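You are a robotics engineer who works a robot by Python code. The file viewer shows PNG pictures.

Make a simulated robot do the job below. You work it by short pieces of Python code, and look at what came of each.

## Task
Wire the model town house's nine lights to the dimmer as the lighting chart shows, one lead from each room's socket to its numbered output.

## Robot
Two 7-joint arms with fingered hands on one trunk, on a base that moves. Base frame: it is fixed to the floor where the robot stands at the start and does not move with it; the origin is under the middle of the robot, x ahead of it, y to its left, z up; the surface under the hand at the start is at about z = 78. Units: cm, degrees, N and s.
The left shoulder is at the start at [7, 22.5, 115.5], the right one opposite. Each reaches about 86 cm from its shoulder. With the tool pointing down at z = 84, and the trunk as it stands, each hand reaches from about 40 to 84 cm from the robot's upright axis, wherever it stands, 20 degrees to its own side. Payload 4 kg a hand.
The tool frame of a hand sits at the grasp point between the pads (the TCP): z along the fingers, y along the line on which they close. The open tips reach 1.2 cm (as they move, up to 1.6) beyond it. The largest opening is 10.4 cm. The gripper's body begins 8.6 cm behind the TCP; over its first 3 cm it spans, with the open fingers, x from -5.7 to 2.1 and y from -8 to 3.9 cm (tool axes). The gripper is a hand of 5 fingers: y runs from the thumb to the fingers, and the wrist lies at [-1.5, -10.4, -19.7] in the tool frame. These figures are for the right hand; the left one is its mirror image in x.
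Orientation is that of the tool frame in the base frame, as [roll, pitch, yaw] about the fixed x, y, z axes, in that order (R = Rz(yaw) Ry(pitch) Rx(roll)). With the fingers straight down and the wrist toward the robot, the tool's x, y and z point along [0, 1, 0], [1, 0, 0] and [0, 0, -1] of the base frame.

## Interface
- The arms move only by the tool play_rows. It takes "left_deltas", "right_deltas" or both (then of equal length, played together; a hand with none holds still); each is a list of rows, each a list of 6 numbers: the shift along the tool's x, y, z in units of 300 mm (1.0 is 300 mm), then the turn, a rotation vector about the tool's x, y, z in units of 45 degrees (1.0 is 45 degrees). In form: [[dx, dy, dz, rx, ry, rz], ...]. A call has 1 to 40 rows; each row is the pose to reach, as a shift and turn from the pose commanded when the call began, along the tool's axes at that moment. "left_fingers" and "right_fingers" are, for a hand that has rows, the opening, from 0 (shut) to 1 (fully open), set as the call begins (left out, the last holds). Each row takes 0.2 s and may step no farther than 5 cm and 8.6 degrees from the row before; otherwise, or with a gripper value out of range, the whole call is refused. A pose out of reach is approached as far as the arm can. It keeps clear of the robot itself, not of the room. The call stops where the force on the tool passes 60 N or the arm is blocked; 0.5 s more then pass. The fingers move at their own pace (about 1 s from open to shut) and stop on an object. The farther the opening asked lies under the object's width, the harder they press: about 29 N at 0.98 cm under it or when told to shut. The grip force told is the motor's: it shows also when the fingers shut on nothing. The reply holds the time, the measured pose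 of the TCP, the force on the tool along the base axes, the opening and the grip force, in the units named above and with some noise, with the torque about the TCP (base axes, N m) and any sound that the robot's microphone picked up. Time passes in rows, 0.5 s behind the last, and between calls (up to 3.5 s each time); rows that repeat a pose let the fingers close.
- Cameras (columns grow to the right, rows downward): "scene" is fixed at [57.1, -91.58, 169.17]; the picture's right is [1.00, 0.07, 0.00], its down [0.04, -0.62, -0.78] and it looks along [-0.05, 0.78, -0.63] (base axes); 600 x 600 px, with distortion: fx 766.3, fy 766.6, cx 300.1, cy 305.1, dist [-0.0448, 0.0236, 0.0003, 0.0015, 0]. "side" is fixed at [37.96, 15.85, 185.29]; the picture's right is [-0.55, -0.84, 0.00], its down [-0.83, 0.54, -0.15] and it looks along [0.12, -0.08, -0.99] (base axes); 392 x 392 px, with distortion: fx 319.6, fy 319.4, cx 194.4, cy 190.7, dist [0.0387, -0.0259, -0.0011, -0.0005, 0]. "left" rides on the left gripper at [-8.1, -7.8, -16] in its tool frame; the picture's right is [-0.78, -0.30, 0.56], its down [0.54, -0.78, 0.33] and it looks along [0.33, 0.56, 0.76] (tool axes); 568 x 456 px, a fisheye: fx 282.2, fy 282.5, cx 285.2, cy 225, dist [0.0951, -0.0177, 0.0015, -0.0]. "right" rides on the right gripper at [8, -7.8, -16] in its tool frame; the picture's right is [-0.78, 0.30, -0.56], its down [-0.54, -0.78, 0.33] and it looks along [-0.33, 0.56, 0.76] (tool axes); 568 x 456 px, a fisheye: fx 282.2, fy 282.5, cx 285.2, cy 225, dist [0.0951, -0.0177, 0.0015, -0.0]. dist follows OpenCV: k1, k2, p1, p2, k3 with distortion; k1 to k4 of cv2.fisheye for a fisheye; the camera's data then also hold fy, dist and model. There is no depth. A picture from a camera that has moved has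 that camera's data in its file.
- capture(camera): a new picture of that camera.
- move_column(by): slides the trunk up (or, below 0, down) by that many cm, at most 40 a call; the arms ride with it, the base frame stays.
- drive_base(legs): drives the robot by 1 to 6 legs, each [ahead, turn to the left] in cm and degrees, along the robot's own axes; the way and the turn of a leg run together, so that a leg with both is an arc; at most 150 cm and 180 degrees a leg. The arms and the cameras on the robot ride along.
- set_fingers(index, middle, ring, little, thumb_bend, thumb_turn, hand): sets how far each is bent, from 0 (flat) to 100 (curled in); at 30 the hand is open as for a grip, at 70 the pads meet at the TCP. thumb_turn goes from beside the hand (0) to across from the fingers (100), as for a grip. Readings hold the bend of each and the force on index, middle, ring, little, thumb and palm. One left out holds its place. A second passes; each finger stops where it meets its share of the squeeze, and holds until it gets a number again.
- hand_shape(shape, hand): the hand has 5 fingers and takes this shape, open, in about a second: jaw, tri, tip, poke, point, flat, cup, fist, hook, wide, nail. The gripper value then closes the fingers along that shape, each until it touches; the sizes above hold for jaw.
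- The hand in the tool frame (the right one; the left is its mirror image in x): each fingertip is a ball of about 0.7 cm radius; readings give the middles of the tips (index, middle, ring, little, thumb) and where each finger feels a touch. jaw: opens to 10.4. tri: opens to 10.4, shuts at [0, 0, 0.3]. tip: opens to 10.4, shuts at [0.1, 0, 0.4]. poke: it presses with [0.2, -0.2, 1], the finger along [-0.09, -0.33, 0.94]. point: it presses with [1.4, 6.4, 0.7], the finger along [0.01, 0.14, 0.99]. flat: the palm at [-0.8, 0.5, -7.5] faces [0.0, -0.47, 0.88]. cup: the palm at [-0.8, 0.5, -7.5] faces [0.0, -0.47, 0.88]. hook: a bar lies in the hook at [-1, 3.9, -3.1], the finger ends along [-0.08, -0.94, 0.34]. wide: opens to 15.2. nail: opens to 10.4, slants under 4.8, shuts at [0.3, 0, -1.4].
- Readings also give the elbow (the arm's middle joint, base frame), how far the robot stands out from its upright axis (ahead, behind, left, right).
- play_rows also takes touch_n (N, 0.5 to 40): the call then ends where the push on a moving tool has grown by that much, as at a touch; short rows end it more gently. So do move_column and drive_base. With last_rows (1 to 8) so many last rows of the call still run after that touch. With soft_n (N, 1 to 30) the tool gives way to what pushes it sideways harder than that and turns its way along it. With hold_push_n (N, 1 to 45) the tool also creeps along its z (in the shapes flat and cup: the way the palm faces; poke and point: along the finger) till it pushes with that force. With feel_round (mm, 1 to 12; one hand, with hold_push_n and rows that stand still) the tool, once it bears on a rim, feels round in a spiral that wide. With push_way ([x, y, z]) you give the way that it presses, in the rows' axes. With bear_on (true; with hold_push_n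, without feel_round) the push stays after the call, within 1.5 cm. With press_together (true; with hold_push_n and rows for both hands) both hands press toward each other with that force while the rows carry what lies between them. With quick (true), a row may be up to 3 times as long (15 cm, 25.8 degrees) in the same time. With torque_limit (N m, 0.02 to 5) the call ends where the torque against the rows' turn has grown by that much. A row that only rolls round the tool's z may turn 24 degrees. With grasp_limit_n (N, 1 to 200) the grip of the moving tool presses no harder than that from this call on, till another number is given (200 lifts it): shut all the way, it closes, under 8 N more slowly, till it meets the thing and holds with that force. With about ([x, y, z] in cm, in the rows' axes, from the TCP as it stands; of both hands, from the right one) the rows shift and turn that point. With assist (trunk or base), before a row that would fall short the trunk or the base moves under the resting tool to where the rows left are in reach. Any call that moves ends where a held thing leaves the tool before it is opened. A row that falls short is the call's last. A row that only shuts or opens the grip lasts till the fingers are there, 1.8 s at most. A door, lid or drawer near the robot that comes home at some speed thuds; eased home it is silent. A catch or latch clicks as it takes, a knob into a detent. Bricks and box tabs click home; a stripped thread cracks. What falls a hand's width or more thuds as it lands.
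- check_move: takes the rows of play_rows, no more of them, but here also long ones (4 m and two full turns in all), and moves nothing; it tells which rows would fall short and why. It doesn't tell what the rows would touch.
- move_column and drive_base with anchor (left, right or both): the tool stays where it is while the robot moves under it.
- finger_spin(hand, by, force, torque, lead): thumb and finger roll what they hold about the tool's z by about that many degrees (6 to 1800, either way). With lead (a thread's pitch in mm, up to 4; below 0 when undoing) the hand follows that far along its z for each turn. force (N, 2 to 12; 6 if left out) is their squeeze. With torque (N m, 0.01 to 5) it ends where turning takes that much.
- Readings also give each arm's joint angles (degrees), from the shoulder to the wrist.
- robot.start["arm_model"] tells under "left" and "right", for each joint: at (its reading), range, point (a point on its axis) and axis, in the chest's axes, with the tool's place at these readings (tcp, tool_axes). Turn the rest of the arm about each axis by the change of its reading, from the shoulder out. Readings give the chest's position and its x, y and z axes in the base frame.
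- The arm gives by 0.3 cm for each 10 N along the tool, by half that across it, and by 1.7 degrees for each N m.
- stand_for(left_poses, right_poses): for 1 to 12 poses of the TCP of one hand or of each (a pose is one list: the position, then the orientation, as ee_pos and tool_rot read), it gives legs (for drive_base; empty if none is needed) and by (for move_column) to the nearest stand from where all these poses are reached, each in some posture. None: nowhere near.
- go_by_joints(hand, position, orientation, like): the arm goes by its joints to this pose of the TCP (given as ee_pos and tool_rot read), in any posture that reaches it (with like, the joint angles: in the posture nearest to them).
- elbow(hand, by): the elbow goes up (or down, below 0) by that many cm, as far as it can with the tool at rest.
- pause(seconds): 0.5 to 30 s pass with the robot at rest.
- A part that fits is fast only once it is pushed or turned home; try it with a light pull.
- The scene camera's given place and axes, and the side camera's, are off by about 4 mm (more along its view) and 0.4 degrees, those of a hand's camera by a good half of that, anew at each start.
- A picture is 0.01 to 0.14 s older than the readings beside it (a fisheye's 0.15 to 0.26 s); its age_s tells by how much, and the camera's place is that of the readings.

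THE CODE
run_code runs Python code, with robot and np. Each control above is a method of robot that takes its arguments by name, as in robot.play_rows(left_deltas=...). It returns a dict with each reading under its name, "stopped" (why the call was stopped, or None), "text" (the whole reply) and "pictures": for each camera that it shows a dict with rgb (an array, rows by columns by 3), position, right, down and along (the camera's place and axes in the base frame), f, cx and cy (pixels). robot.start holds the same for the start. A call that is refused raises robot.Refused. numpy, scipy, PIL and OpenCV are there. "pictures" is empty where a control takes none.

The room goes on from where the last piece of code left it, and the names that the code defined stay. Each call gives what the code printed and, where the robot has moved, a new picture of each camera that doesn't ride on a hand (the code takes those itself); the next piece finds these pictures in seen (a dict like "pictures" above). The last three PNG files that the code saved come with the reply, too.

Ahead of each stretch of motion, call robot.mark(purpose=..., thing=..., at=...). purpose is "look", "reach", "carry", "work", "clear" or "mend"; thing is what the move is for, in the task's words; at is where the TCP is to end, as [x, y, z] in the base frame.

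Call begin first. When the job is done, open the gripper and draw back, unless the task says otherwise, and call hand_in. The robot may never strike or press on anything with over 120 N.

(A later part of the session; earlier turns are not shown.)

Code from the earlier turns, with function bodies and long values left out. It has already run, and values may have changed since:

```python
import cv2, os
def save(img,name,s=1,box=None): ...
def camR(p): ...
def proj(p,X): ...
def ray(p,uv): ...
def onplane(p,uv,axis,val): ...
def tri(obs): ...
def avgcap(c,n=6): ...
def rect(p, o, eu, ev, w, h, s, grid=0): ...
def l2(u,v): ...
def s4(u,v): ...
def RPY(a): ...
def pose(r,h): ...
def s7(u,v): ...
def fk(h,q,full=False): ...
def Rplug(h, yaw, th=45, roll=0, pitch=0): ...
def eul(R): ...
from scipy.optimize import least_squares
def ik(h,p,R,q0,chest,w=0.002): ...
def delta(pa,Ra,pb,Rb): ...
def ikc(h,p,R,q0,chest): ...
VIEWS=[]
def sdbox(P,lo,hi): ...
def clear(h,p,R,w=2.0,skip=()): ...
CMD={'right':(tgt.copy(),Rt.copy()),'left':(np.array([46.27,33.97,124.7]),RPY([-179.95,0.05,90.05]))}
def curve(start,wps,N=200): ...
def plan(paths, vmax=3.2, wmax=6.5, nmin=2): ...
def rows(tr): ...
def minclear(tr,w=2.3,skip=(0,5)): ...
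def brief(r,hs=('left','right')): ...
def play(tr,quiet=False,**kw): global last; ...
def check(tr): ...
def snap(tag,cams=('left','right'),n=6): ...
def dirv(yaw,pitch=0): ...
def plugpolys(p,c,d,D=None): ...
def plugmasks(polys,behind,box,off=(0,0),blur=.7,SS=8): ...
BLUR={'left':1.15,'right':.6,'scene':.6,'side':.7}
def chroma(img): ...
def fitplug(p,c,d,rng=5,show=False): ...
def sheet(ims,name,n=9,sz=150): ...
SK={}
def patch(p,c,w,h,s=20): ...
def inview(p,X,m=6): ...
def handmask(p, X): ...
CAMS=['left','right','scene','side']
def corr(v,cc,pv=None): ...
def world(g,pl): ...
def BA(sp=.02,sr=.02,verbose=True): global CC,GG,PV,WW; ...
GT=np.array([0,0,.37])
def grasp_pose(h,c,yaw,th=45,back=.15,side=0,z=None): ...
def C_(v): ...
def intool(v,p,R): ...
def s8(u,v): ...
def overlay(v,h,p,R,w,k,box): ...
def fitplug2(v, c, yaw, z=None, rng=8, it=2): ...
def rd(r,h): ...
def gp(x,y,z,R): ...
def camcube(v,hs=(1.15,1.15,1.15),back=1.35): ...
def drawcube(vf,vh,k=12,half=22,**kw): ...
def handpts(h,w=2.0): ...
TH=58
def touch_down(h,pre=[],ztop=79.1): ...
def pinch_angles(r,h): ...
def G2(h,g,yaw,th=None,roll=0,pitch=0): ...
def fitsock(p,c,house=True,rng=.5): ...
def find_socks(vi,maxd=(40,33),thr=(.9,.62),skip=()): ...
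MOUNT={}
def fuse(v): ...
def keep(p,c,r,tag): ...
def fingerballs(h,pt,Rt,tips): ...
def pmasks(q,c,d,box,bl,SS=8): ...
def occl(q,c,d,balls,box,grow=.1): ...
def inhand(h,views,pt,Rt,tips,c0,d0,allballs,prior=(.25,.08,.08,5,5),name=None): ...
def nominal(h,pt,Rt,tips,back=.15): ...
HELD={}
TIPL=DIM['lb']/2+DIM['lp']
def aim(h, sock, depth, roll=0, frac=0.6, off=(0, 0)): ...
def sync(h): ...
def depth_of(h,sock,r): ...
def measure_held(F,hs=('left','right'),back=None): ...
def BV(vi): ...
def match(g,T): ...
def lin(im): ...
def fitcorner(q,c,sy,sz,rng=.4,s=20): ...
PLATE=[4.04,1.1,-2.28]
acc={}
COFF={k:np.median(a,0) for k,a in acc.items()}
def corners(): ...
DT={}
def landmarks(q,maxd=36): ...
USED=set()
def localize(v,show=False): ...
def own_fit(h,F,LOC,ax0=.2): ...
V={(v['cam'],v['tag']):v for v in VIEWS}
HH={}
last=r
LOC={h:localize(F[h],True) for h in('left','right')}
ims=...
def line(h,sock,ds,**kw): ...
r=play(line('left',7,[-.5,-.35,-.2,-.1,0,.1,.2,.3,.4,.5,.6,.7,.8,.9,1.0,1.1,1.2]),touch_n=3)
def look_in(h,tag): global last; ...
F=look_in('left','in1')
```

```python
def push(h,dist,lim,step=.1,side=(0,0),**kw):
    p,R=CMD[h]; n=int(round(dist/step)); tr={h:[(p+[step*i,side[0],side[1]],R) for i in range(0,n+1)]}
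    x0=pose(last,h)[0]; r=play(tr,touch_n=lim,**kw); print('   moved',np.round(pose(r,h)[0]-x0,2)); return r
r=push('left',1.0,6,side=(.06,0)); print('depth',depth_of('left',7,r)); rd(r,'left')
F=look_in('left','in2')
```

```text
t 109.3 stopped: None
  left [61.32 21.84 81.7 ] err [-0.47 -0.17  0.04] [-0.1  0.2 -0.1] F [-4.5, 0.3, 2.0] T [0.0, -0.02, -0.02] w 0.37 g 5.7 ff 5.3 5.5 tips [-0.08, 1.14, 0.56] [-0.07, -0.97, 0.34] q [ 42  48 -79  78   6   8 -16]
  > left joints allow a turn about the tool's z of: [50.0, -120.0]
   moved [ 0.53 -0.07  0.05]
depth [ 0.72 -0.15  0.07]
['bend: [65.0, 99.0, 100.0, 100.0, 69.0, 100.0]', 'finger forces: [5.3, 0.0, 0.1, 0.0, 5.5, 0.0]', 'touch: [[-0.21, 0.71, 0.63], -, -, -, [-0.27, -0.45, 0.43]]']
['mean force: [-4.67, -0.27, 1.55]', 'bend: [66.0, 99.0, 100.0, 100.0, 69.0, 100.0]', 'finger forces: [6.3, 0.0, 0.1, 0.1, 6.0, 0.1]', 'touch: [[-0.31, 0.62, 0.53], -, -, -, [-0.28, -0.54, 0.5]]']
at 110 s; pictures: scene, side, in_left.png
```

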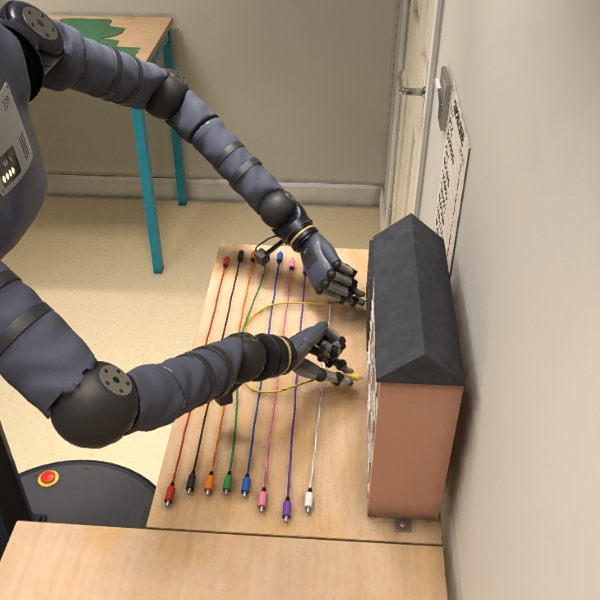

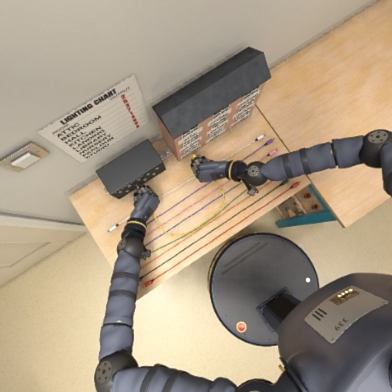

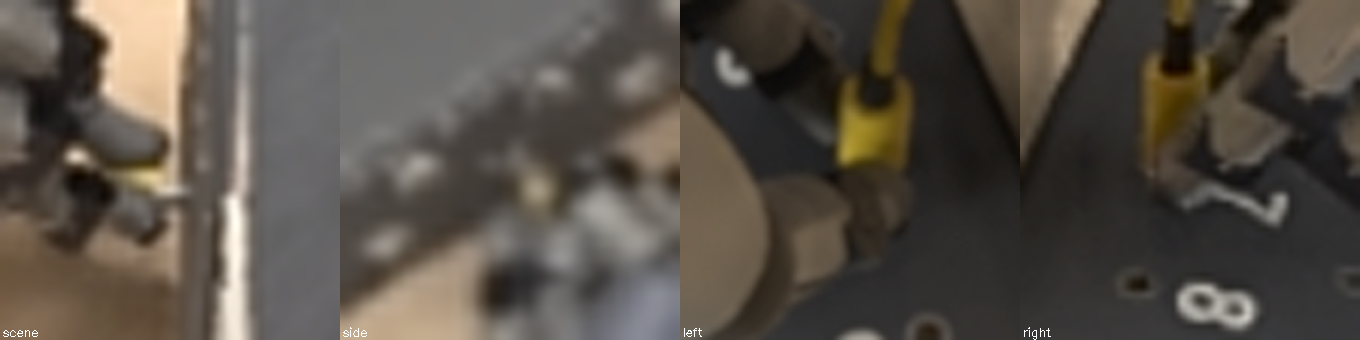

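```python
brief(last,['left'])
F=snap('in2b',CAMS,16)
V={(v['cam'],v['tag']):v for v in VIEWS}
ims=[]
for tag in('front1b','in1','in2b'):
    q=localize(V['right',tag],True)[0]; uv=proj(q,WW[7]); lo=(uv-[22,34]).astype(int); k=11
    im=cv2.resize((255*np.clip(q['rgb'][lo[1]:lo[1]+48,lo[0]:lo[0]+40]/170.,0,1)**.7).astype(np.uint8),None,fx=k,fy=k,interpolation=cv2.INTER_CUBIC)
    for dx,col in((0,(0,255,0)),(-.95,(255,0,0)),(-3.35,(255,0,0))):
        a=np.linspace(0,6.283,30); P=WW[7]+np.c_[0*a+dx,np.cos(a),np.sin(a)]*[1,.55,.55]
        cv2.polylines(im,[np.round((proj(q,P)-lo+.5)*k-.5).astype(np.int32)],True,col,1)
    ims.append(im)
row1=np.hstack(ims); ims=[]
for tag in('front1b','in1','in2b'):
    q=C_(V['scene',tag]); uv=proj(q,WW[7]); lo=(uv-[26,14]).astype(int); k=13
    im=cv2.resize(q['rgb'][lo[1]:lo[1]+26,lo[0]:lo[0]+34],None,fx=k,fy=k,interpolation=cv2.INTER_CUBIC)[:,:440].copy()
    for dx,col in((0,(0,255,0)),(-.95,(255,0,0)),(-3.35,(255,0,0))):
        a=np.linspace(0,6.283,30); P=WW[7]+np.c_[0*a+dx,np.cos(a),np.sin(a)]*[1,.55,.55]
        cv2.polylines(im,[np.round((proj(q,P)-lo+.5)*k-.5).astype(np.int32)],True,col,1)
    ims.append(im)
save(np.vstack([row1,np.hstack(ims)]),'a.png')
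for tag in('in1','in2b'): print(tag,localize(V['left',tag],True)[1].round(2),V['left',tag]['tp'])
```

```text
t 109.8 stopped: None
  left [61.51 21.92 81.88] err [-0.28 -0.09  0.22] [-0.2  0.  -0.1] F [-4.1, -0.4, 2.2] T [0.02, 0.04, -0.02] w 0.42 g 4.9 ff 6.3 6.0 tips [-0.1, 0.95, 0.34] [-0.06, -1.05, 0.28] q [ 42  48 -79  78   6   8 -16]
  localize right [ 0.01  0.01 -0.   -0.04  0.01  0.03] 10 pts, median err 0.17 max 0.4
  localize right [-0.01  0.01 -0.   -0.04  0.    0.03] 10 pts, median err 0.16 max 0.4
  localize right [ 0.01 -0.    0.04 -0.03  0.01  0.02] 10 pts, median err 0.17 max 0.4
  localize left [ 0.02 -0.   -0.02  0.01 -0.03 -0.01] 12 pts, median err 0.25 max 1.0
in1 [60.75 21.93 81.65] [60.79 21.91 81.65]
  localize left [ 0.04 -0.09  0.01  0.04 -0.01  0.02] 13 pts, median err 0.21 max 1.1
in2b [61.44 21.82 81.77] [61.51 21.92 81.88]
at 110 s; pictures: a.png
```

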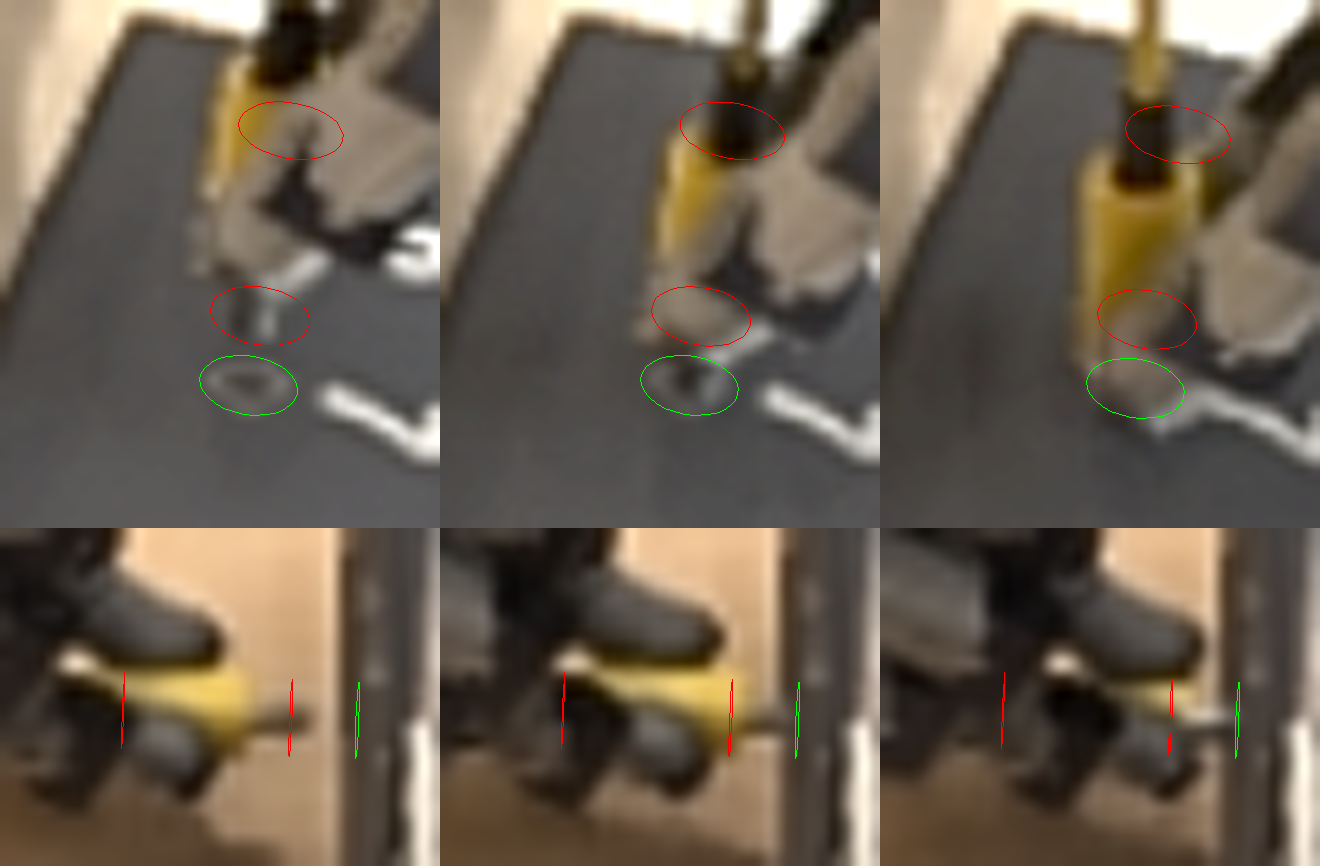

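```python
robot.mark(purpose='work',thing='the yellow lead, into output 7',at=list(CMD['left'][0]+[-2,0,-.3]))
p,R=CMD['left']
r=play({'left':[(p+[-.3,-.03,-.1],R)]},quiet=True); print(r['left_wrist_force'])
r=play({'left':[(p+[-.35,-.03,-.1],R)]*3},left_fingers=0.17); rd(r,'left')
F=look_in('left','in3')
def sockview(v,sock,k=10,half=(24,30),loc=True):
    q=localize(v)[0] if (loc and v['cam'] in MOUNT) else C_(v); uv=proj(q,WW[sock]+[-1.6,0,0]); m=int(q['f']/np.linalg.norm(WW[sock]-q['position'])*2.9)+2
    if not inview(q,WW[sock]+[-1.6,0,0],m): return None
    lo=(uv-m).astype(int); k=340/(2*m); I=q['rgb'][lo[1]:lo[1]+2*m,lo[0]:lo[0]+2*m]
    im=cv2.resize((255*np.clip(I/max(150.,np.percentile(I,99)),0,1)**.75).astype(np.uint8),(340,340),interpolation=cv2.INTER_CUBIC)
    for dx,col in((0,(0,255,0)),(-2.4,(0,255,0)),(-3.35,(255,0,0))):
        a=np.linspace(0,6.283,30); P=WW[sock]+np.c_[0*a+dx,np.cos(a),np.sin(a)]*[1,.55,.55]
        cv2.polylines(im,[np.round(((proj(q,P)-lo+.5)*k-.5)*16).astype(np.int32)],True,col,1,cv2.LINE_AA,4)
    return im
def sockviews(F,socks,name='b.png'):
    sheet([(im,f'{s} {c}') for s in socks for c in CAMS for im in[sockview(F[c],s)] if im is not None],name,4,340)
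sockviews(F,[7])
```

```text
[-0.8, -1.5, 2.4]
t 112.3 stopped: None
  left [61.44 21.98 81.63] err [0.   0.   0.07] [-0.1  0.1  0.1] F [-0.3, 0.0, 0.5] T [-0.01, 0.01, 0.01] w 1.85 g 0.1 ff 0.1 0.1 tips [0.0, 1.6, 0.44] [-0.01, -1.71, 0.3] q [ 41  48 -78  78   6   8 -17]
  > left joints allow a turn about the tool's z of: [50.0, -120.0]
['mean force: [0.03, -0.06, 0.34]', 'bend: [63.0, 93.0, 96.0, 96.0, 63.0, 100.0]', 'finger forces: [0.1, 0.0, 0.0, 0.0, 0.1, 0.0]']
['mean force: [-0.26, -0.19, 0.04]', 'bend: [63.0, 93.0, 95.0, 96.0, 63.0, 100.0]', 'finger forces: [0.0, 0.0, 0.0, 0.0, 0.0, 0.1]']
at 113 s; pictures: scene, side, in_left.png, b.png
```

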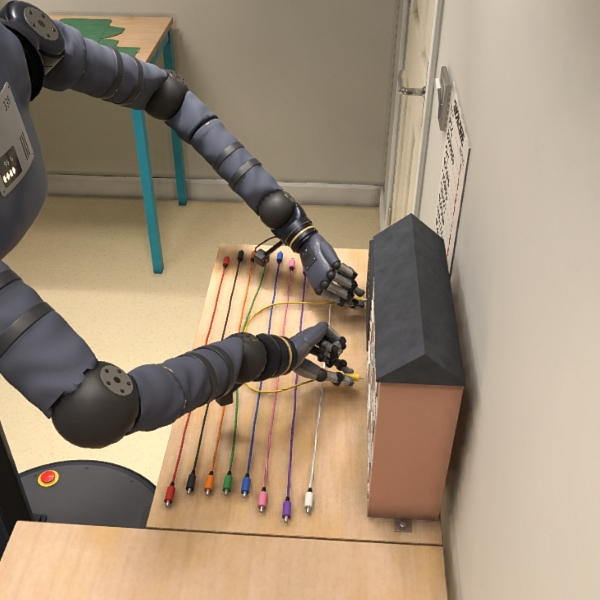

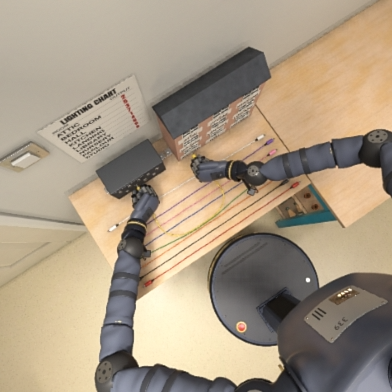

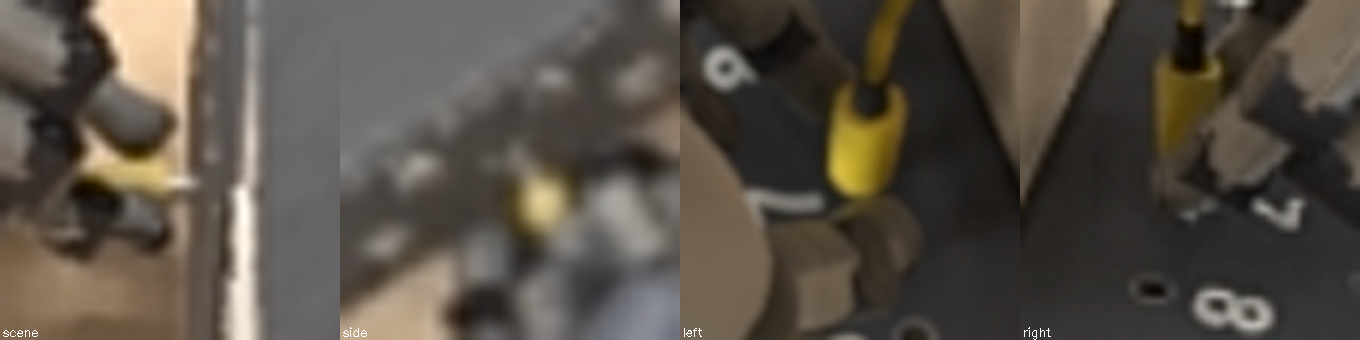

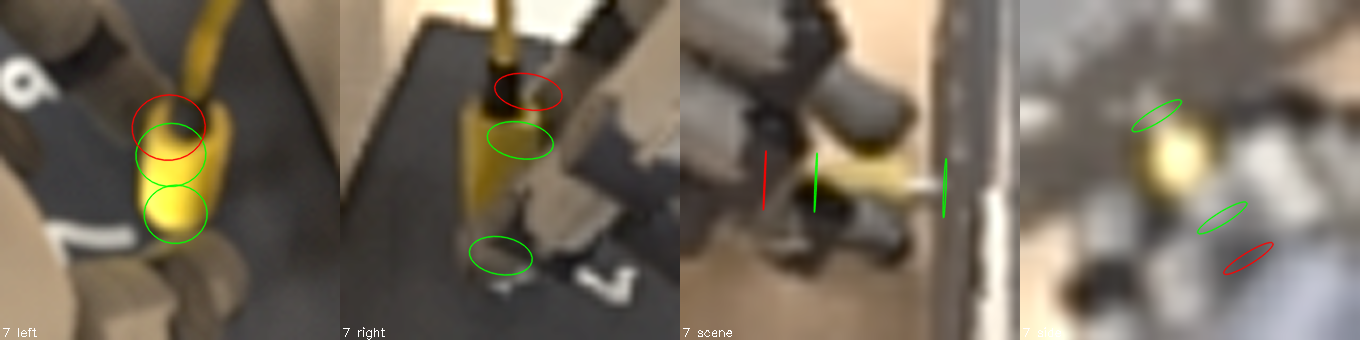

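```python
LOC={h:localize(F[h],True) for h in('left','right')}
balls=fingerballs('left',LOC['left'][1],LOC['left'][2],F['left']['tips'])
d0=dirv(0,7); c0=WW[7]+[.27,0,0]-d0*TIPL
c,d,ims=inhand('left',[(LOC['left'][0],2),(LOC['right'][0],1.5),(C_(F['scene']),2)],LOC['left'][1],LOC['left'][2],F['left']['tips'],c0,d0,balls,prior=(.3,.2,.2,5,5))
print(c.round(2),d.round(3),'tip',(c+d*TIPL).round(2),'rear',(c-d*1.2).round(2),LOC['left'][1].round(2),CMD['left'][0].round(2)); sheet(ims,'a.png',4,300)
```

```text
localize left [ 0.03 -0.09  0.02  0.04 -0.03  0.  ] 13 pts, median err 0.22 max 1.1
  localize right [-0.07  0.04  0.01 -0.06 -0.03  0.03] 9 pts, median err 0.25 max 0.4
  inhand left ax,lat,up,yaw,pitch [-0.04  0.04  0.07 -4.4   0.9 ] sd [0.02 0.01 0.01 0.4  0.25]
[61.15 21.84 80.91] [0.988 0.076 0.137] tip [63.27 22.   81.21] rear [59.96 21.75 80.75] [61.37 21.91 81.53] [61.44 21.98 81.56]
at 113 s; pictures: a.png
```

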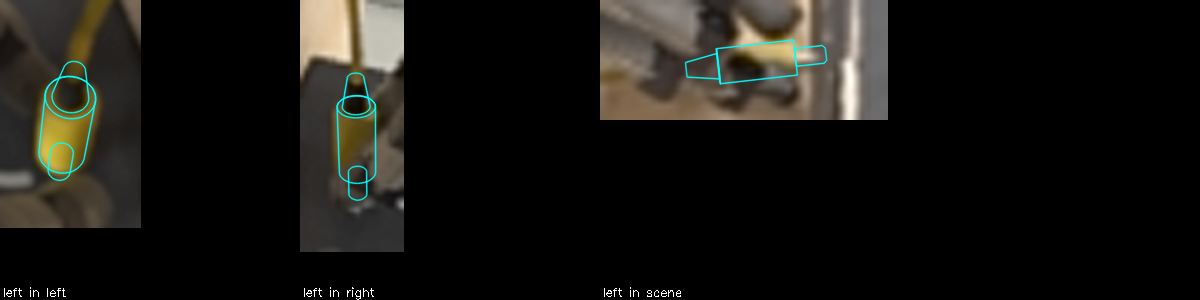

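```python
sync('left'); R0L=Rplug('left',0,TH)
def gat(g,R,lat=0.05): return np.array(g,float)-R@(GT+[0,lat,0]),R
g=c-d*1.72
tr=plan({'left':[gat([60.6,21.8,81.0],R0L),gat(g,R0L)]},vmax=.7)
r=play(tr,quiet=True)
r=play({'left':[CMD['left']]*6},left_fingers=0.01,grasp_limit_n=6); rd(r,'left')
F=look_in('left','in4'); sockviews(F,[7])
```

```text
t 116.8 stopped: None
  left [59.23 21.77 80.87] err [ 0.09  0.01 -0.01] [ 0.2 -0.  -0.1] F [0.1, -0.1, -0.4] T [0.0, -0.01, 0.02] w 0.16 g 6.1 ff 5.0 5.6 tips [-0.25, 0.79, 0.43] [-0.01, -0.84, 0.33] q [ 35  49 -73  82   5   7 -20]
  > left joints allow a turn about the tool's z of: [50.0, -130.0]
['mean force: [-0.41, 0.04, -0.07]', 'bend: [69.0, 100.0, 100.0, 100.0, 70.0, 100.0]', 'finger forces: [5.0, 0.1, 0.0, 0.0, 5.6, 0.0]', 'touch: [[-0.07, 0.26, 0.27], -, -, -, [0.06, -0.28, 0.29]]']
['mean force: [-0.85, 0.67, -0.28]', 'bend: [69.0, 100.0, 100.0, 100.0, 70.0, 100.0]', 'finger forces: [5.1, 0.1, 0.0, 0.0, 5.9, 0.1]', 'touch: [[0.0, 0.25, 0.32], -, -, -, [0.08, -0.16, 0.28]]']
at 117 s; pictures: scene, side, in_left.png, b.png
```

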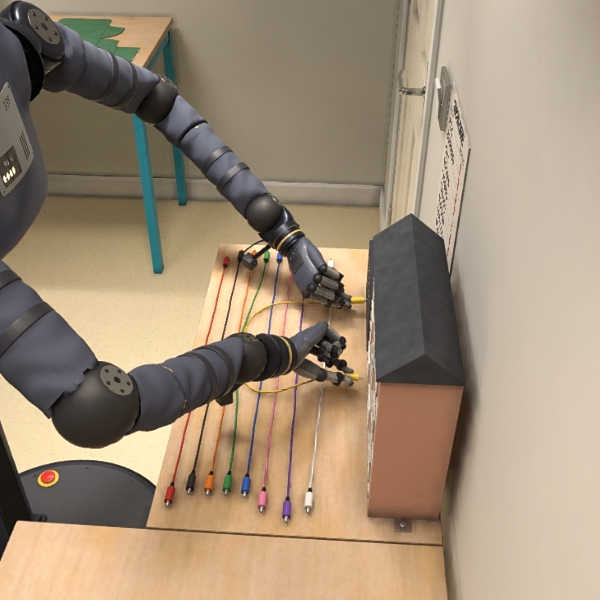

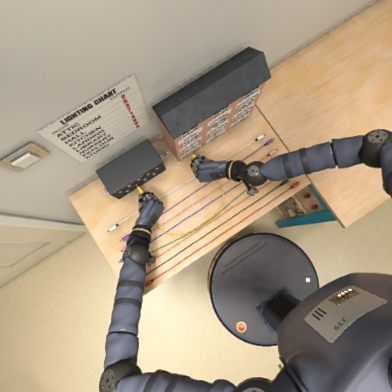

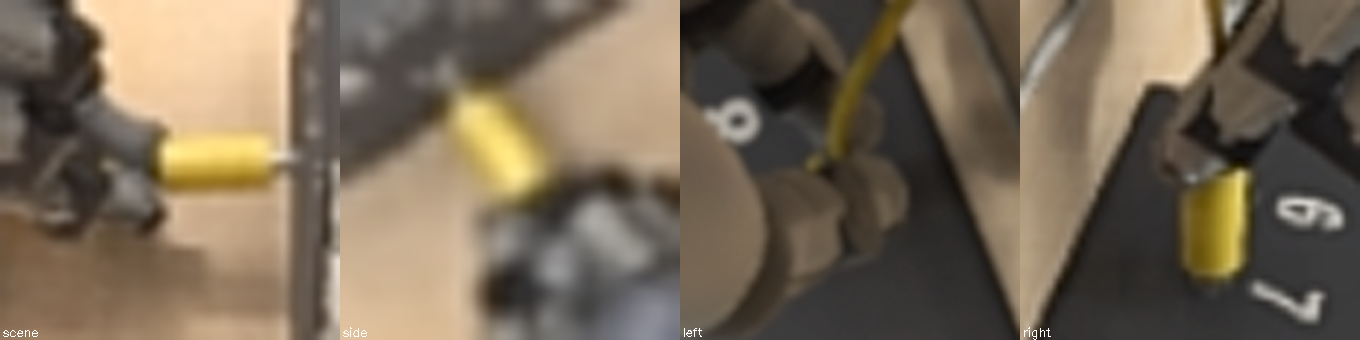

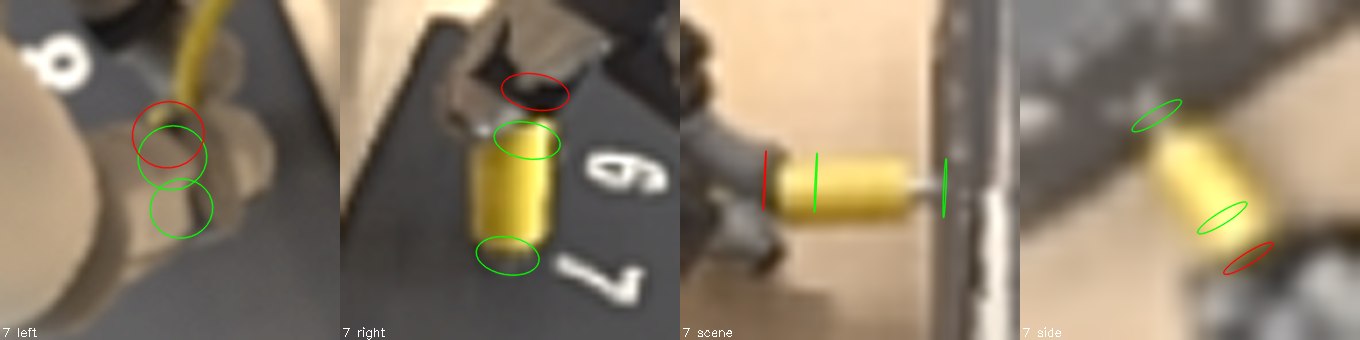

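```python
p,R=CMD['left']
tr={'left':[(p+[0,.06,.1],R),(p+[.05,.14,.2],R)]+[(p+[.05+.1*i,.14+.025*i,.2-.008*i],R) for i in range(1,14)]}
x0=pose(last,'left')[0]; r=play(tr,touch_n=10); rd(r,'left'); print('moved',pose(r,'left')[0]-x0)
F=look_in('left','in5'); sockviews(F,[7])
```

```text
t 120.7 stopped: None
  left [60.53 22.2  80.85] err [ 0.04 -0.02 -0.12] [ 0.2  0.1 -0.3] F [-3.2, -0.1, -4.4] T [0.05, 0.01, -0.02] w 0.0 g 5.6 ff 0.1 0.1 tips [-0.17, 0.36, 0.29] [-0.07, -0.3, 0.23] q [ 38  48 -75  79   5   8 -18]
  > left joints allow a turn about the tool's z of: [50.0, -130.0]
['bend: [71.0, 100.0, 100.0, 100.0, 71.0, 100.0]', 'finger forces: [0.1, 0.0, 0.0, 0.0, 0.1, 0.0]']
moved [ 1.31  0.43 -0.02]
['mean force: [-2.57, -0.52, -4.57]', 'bend: [71.0, 100.0, 100.0, 100.0, 71.0, 100.0]', 'finger forces: [0.0, 0.1, 0.1, 0.0, 0.0, 0.0]']
at 121 s; pictures: scene, side, in_left.png, b.png
```

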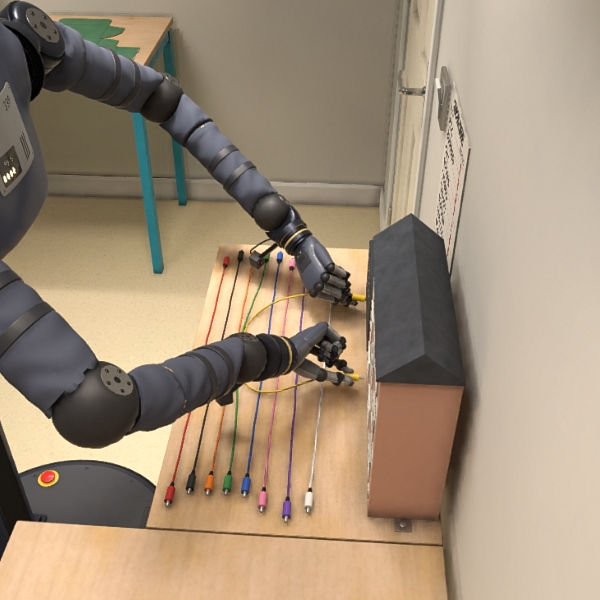

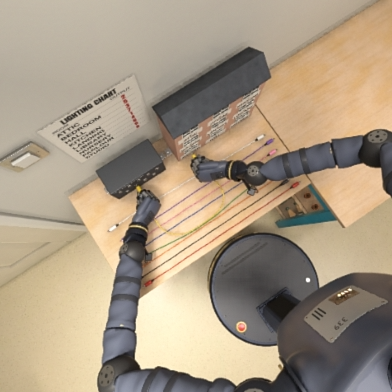

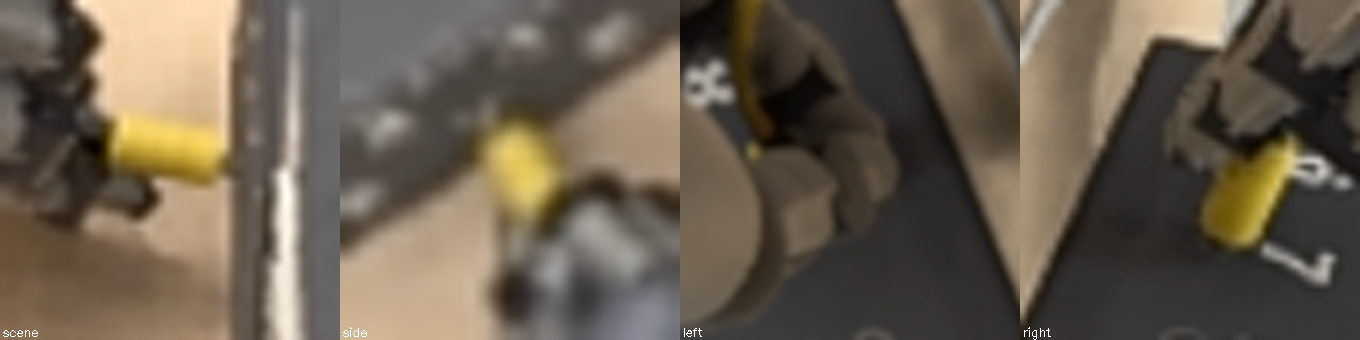

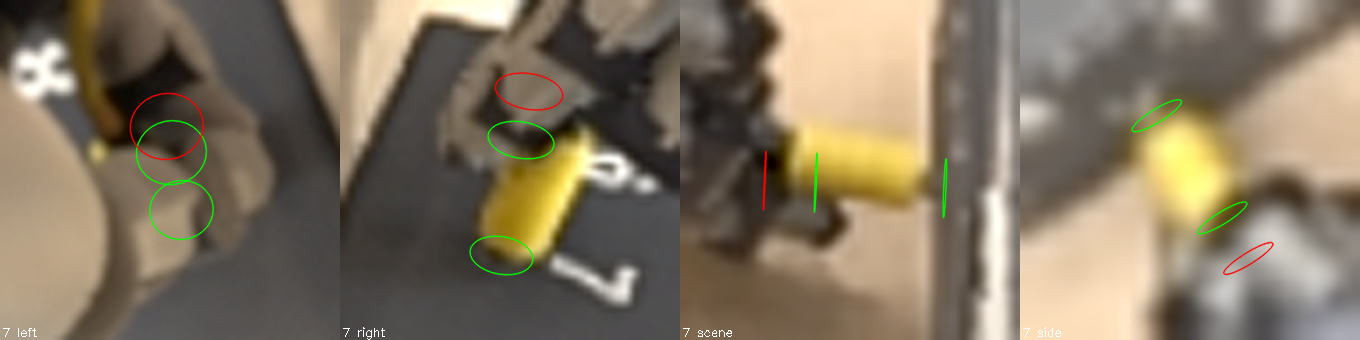

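```python
robot.mark(purpose='mend',thing='the yellow lead, into output 7',at=list(gat([60.6,21.9,81.1],R0L)[0]))
p,R=CMD['left']
r=play({'left':[(p+[-.25,-.05,-.1],R),(p+[-.5,-.15,-.1],R)]},quiet=True); print(r['left_wrist_force'])
p,R=CMD['left']
r=play({'left':[(p+[0,-.05,.0],R),(p+[0,-.1,.1],R),(p+[0,-.1,.2],R),(p+[0,-.1,.25],R)]},left_fingers=0.2); rd(r,'left')
F=look_in('left','in6'); sockviews(F,[7])
def fit_in_socket(F,h,sock,depth=.5,pitch=0,yaw=0):
    global LOC
    LOC={k:localize(F[k]) for k in('left','right')}; o='left' if h=='right' else 'right'
    B_=[fingerballs(k,LOC[k][1],LOC[k][2],F[k]['tips']) for k in LOC]; balls=(np.vstack([b[0] for b in B_]),np.concatenate([b[1] for b in B_]))
    d0=dirv(yaw,pitch); c0=WW[sock]+[depth,0,0]-d0*TIPL
    c,d,ims=inhand(h,[(LOC[h][0],2),(LOC[o][0],1.5),(C_(F['scene']),2),(C_(F['side']),1)],LOC[h][1],Rplug(h,0,TH),F[h]['tips'],c0,d0,balls,prior=(.3,.15,.15,6,6))
    t=(WW[sock][0]-c[0])/d[0]
    print('  centre',c.round(2),'dir',d.round(3),'depth',round(TIPL-t,2),'axis at face - socket',(c+d*t-WW[sock]).round(2)); sheet(ims,'a.png',4,300); return c,d
c,d=fit_in_socket(F,'left',7)
```

```text
[0.4, 0.8, -2.4]
t 123.8 stopped: None
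  left [60.04 21.96 81.18] err [ 0.05 -0.01  0.06] [ 0.2 -0.1 -0.1] F [0.0, 0.0, 0.6] T [0.02, 0.01, 0.0] w 2.15 g 0.0 ff 0.0 0.1 tips [0.05, 1.74, 0.35] [0.03, -1.91, 0.33] q [ 38  49 -75  80   5   8 -18]
  > left joints allow a turn about the tool's z of: [50.0, -130.0]
['bend: [62.0, 93.0, 95.0, 96.0, 63.0, 100.0]', 'finger forces: [0.0, 0.1, 0.1, 0.0, 0.1, 0.0]']
['mean force: [0.09, -0.24, 0.05]', 'bend: [62.0, 93.0, 95.0, 96.0, 63.0, 100.0]', 'finger forces: [0.0, 0.0, 0.0, 0.0, 0.1, 0.0]']
  inhand left ax,lat,up,yaw,pitch [-0.01  0.04  0.21 -0.42 -3.22] sd [0.02 0.01 0.   0.63 0.21]
  centre [61.4  21.83 81.32] dir [ 0.998  0.007 -0.056] depth 0.49 axis at face - socket [ 0.   -0.03  0.12]
at 124 s; pictures: scene, side, in_left.png, b.png, a.png
```

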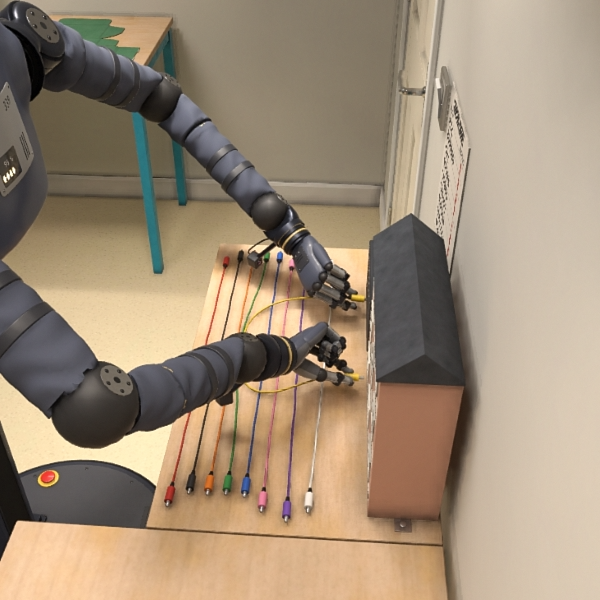

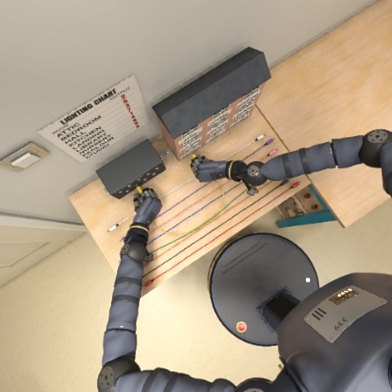

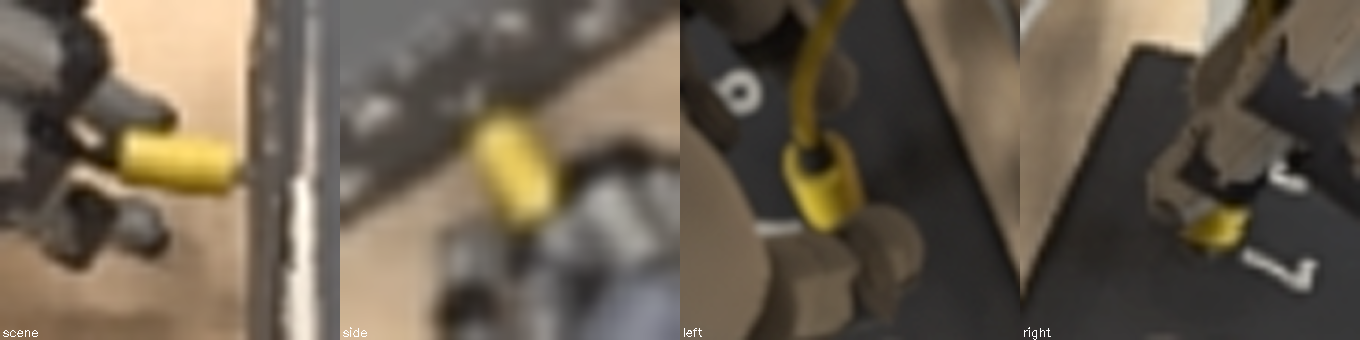

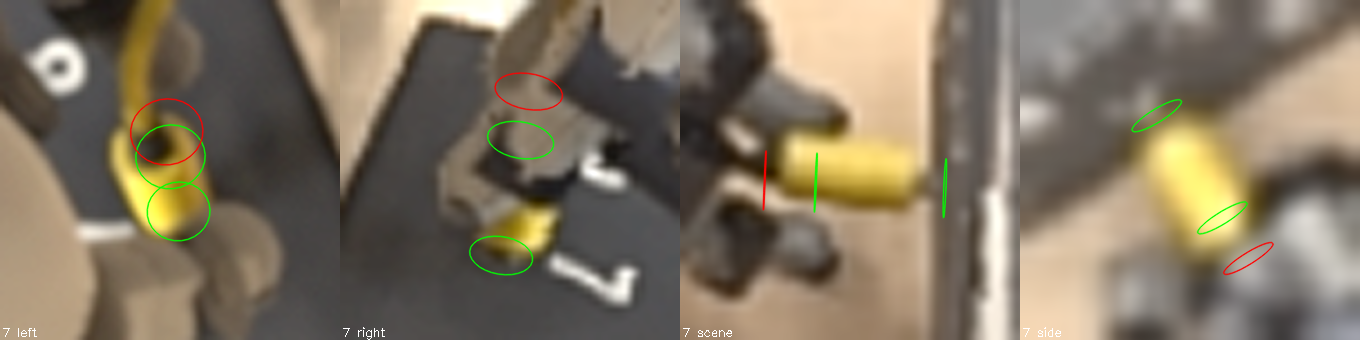

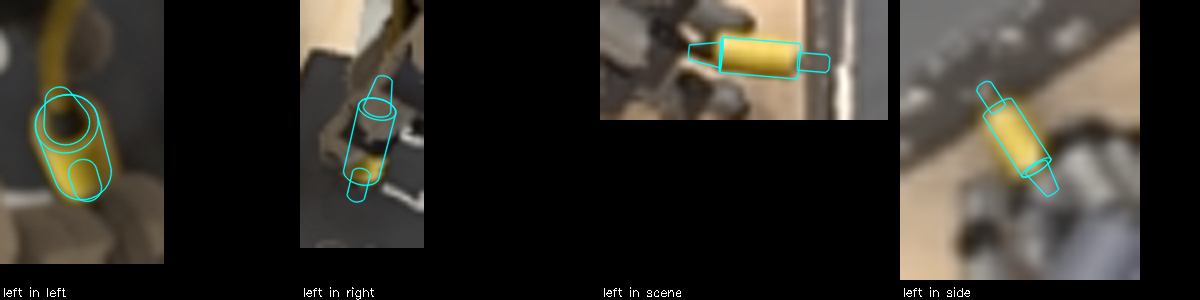

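```python
sync('left')
g=c-d*.35
r=play(plan({'left':[gat(g,R0L)]},vmax=.5),quiet=True)
r=play({'left':[CMD['left']]*5},left_fingers=0.0,grasp_limit_n=14); rd(r,'left'); print(pinch_angles(r,'left'))
brief(r,['right'])
F=look_in('left','in7')
```

```text
t 127.5 stopped: None
  left [60.83 21.88 81.58] err [0.09 0.   0.05] [-0.3 -0.  -0.1] F [0.1, 0.6, 0.3] T [0.01, -0.03, -0.02] w 0.63 g 13.3 ff 13.7 14.0 tips [-0.11, 1.0, 0.36] [0.01, -1.08, 0.27] q [ 39  48 -76  79   5   8 -18]
  > left joints allow a turn about the tool's z of: [50.0, -120.0]
['mean force: [0.23, 0.28, 0.08]', 'bend: [67.0, 100.0, 100.0, 100.0, 68.0, 100.0]', 'finger forces: [13.7, 0.1, 0.1, 0.0, 14.0, 0.0]', 'touch: [[0.0, 0.58, 0.41], -, -, -, [0.04, -0.59, 0.28]]']
[-9, -3]
t 127.5 stopped: None
  right [59.54  0.71 81.85] err [-0.09  0.07  0.03] [ 0.1 -0.1  0.2] F [-0.6, -0.1, 0.7] T [0.0, -0.02, 0.01] w 0.47 g 4.5 ff 5.1 5.2 tips [0.07, 1.1, 0.34] [0.01, -1.02, 0.27] q [ 53  24 -98  81 -26 -22  26]
  > left joints allow a turn about the tool's z of: [50.0, -120.0]
['mean force: [0.75, 0.63, 0.09]', 'bend: [67.0, 100.0, 100.0, 100.0, 68.0, 100.0]', 'finger forces: [13.6, 0.0, 0.0, 0.1, 14.0, 0.0]', 'touch: [[-0.01, 0.58, 0.42], -, -, -, [-0.06, -0.58, 0.2]]']
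at 128 s; pictures: scene, side, in_left.png
```

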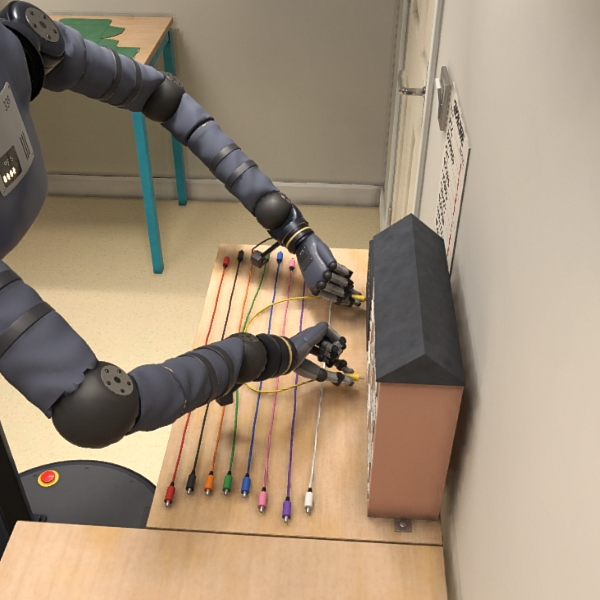

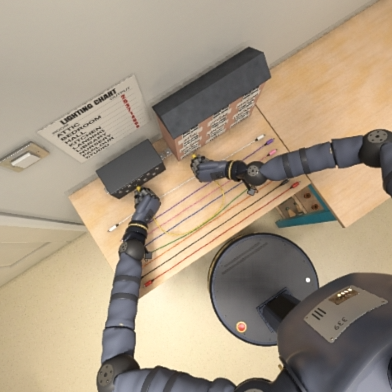

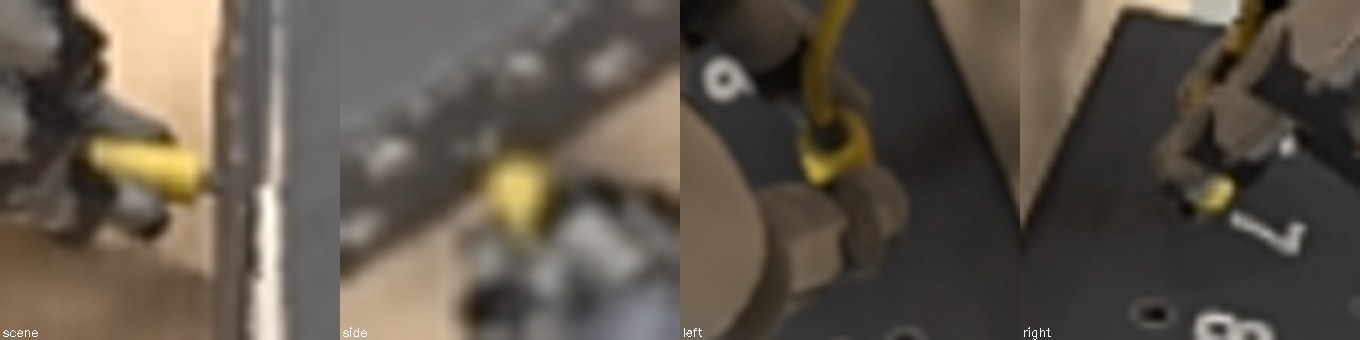

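```python
robot.mark(purpose='work',thing='the yellow lead, into output 7',at=list(CMD['left'][0]+[.5,0,-.1]))
p,R=CMD['left']
tr={'left':[(p+[.05,0,-.08],R)]+[(p+[.05+.1*i,.025*i,-.08-.02*i],R) for i in range(1,13)]}
x0=pose(last,'left')[0]; r=play(tr,touch_n=10); rd(r,'left'); print('moved',pose(r,'left')[0]-x0)
F=look_in('left','in8'); sockviews(F,[7]); c,d=fit_in_socket(F,'left',7,.9)
```

```text
t 130.7 stopped: stopped in row 11 (left hand): the force on the tool changed by as much as was asked; the commanded pose now lies on the row's line, as far along as the tool got
  left [61.16 22.04 81.32] err [0. 0. 0.] [0. 0. 0.] F [-4.5, 0.3, -0.1] T [0.01, -0.04, 0.01] w 0.63 g 14.1 ff 13.6 13.6 tips [-0.11, 1.0, 0.36] [-0.14, -1.0, 0.32] q [ 39  48 -76  78   5   9 -17]
  > left joints allow a turn about the tool's z of: [50.0, -120.0]
  > stopped in row 11 (left hand): the force on the tool changed by as much as was asked; the commanded pose now lies on the row's line, as far along as the tool got
['bend: [66.0, 100.0, 100.0, 100.0, 68.0, 100.0]', 'finger forces: [13.6, 0.0, 0.1, 0.0, 13.6, 0.1]', 'touch: [[0.02, 0.64, 0.47], -, -, -, [0.0, -0.51, 0.18]]']
moved [ 0.33  0.16 -0.26]
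['mean force: [-4.12, -0.07, 0.15]', 'bend: [67.0, 100.0, 100.0, 100.0, 68.0, 100.0]', 'finger forces: [13.5, 0.0, 0.0, 0.0, 13.7, 0.1]', 'touch: [[0.0, 0.64, 0.36], -, -, -, [0.03, -0.43, 0.17]]']
  inhand left ax,lat,up,yaw,pitch [-0.24 -0.05  0.06 -8.32  0.24] sd [0.02 0.02 0.01 0.68 0.3 ]
  centre [61.58 21.92 81.17] dir [0.99  0.144 0.004] depth 0.65 axis at face - socket [0.   0.26 0.07]
at 131 s; pictures: scene, side, in_left.png, b.png, a.png
```

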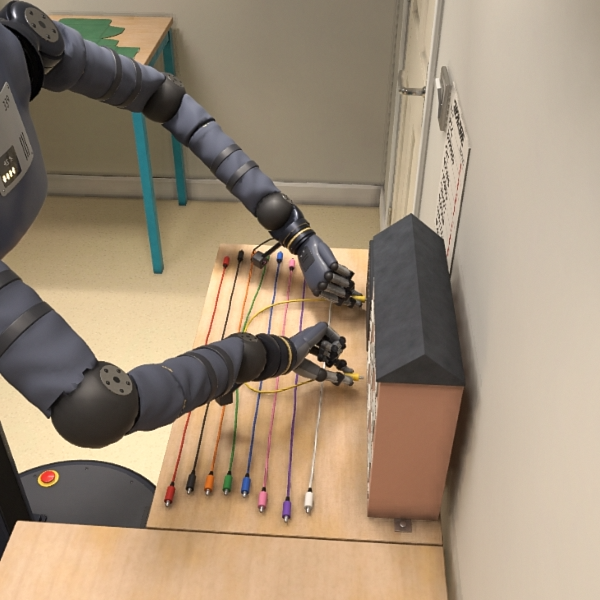

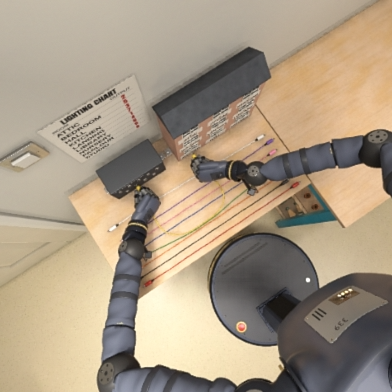

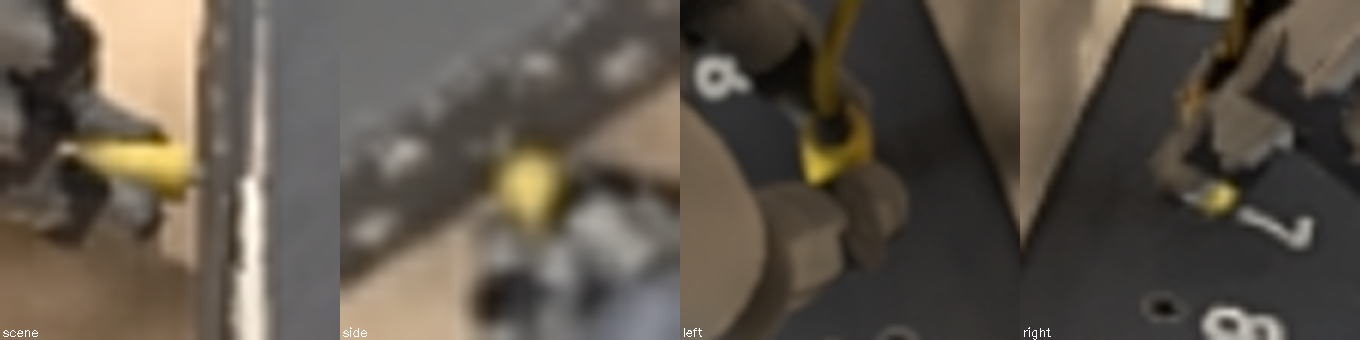

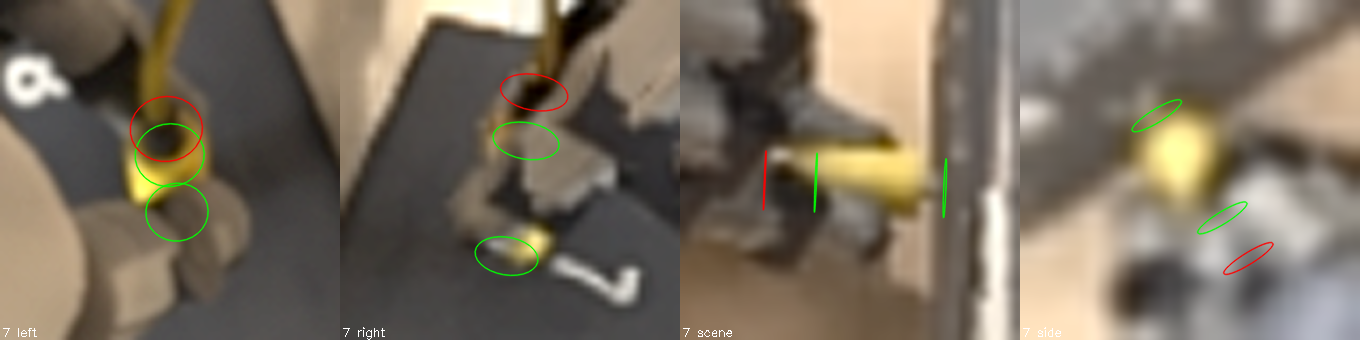

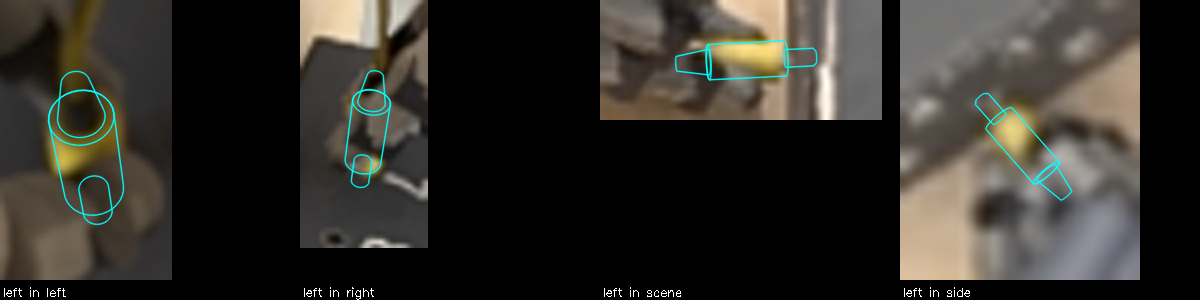

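```python
p,R=CMD['left']
r=play({'left':[(p,R)]*3},left_fingers=0.0,grasp_limit_n=22); rd(r,'left')
p,R=CMD['left']
tr={'left':[(p+[.1*i,.022*i,-.012*i],R) for i in range(1,15)]}
x0=pose(last,'left')[0]; r=play(tr,touch_n=12); rd(r,'left'); print('moved',pose(r,'left')[0]-x0)
F=look_in('left','in9'); sockviews(F,[7])
```

```text
t 131.9 stopped: None
  left [61.17 22.02 81.36] err [ 0.01 -0.02  0.04] [0. 0. 0.] F [-3.6, -0.2, 0.0] T [-0.01, 0.0, 0.0] w 0.52 g 21.7 ff 20.5 20.3 tips [-0.11, 1.0, 0.36] [-0.14, -1.0, 0.32] q [ 40  48 -76  78   5   9 -17]
  > left joints allow a turn about the tool's z of: [50.0, -120.0]
['mean force: [-3.49, 0.02, 0.23]', 'bend: [67.0, 100.0, 100.0, 100.0, 68.0, 100.0]', 'finger forces: [20.5, 0.1, 0.0, 0.1, 20.3, 0.0]', 'touch: [[-0.11, 0.56, 0.4], -, -, -, [0.02, -0.61, 0.27]]']
t 135.2 stopped: stopped in row 14 (left hand): the force on the tool changed by as much as was asked; the commanded pose now lies on the row's line, as far along as the tool got
  left [61.61 22.08 81.12] err [0. 0. 0.] [0. 0. 0.] F [-4.2, 0.0, 1.4] T [0.02, -0.02, -0.03] w 0.57 g 22.3 ff 22.6 22.5 tips [-0.11, 1.0, 0.36] [0.01, -1.0, 0.2] q [ 41  47 -78  76   5  10 -16]
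  > left joints allow a turn about the tool's z of: [50.0, -130.0]
  > heard: snap
  > stopped in row 14 (left hand): the force on the tool changed by as much as was asked; the commanded pose now lies on the row's line, as far along as the tool got
['bend: [67.0, 100.0, 100.0, 100.0, 67.0, 100.0]', 'finger forces: [22.6, 0.0, 0.0, 0.1, 22.5, 0.0]', 'touch: [[0.0, 0.59, 0.45], -, -, -, [0.01, -0.6, 0.25]]']
moved [ 0.44  0.06 -0.24]
['mean force: [-5.1, 0.06, 1.43]', 'bend: [67.0, 100.0, 100.0, 100.0, 67.0, 100.0]', 'finger forces: [22.6, 0.0, 0.1, 0.0, 22.7, 0.1]', 'touch: [[-0.03, 0.63, 0.45], -, -, -, [-0.03, -0.52, 0.22]]']
at 136 s; pictures: scene, side, in_left.png, b.png
```

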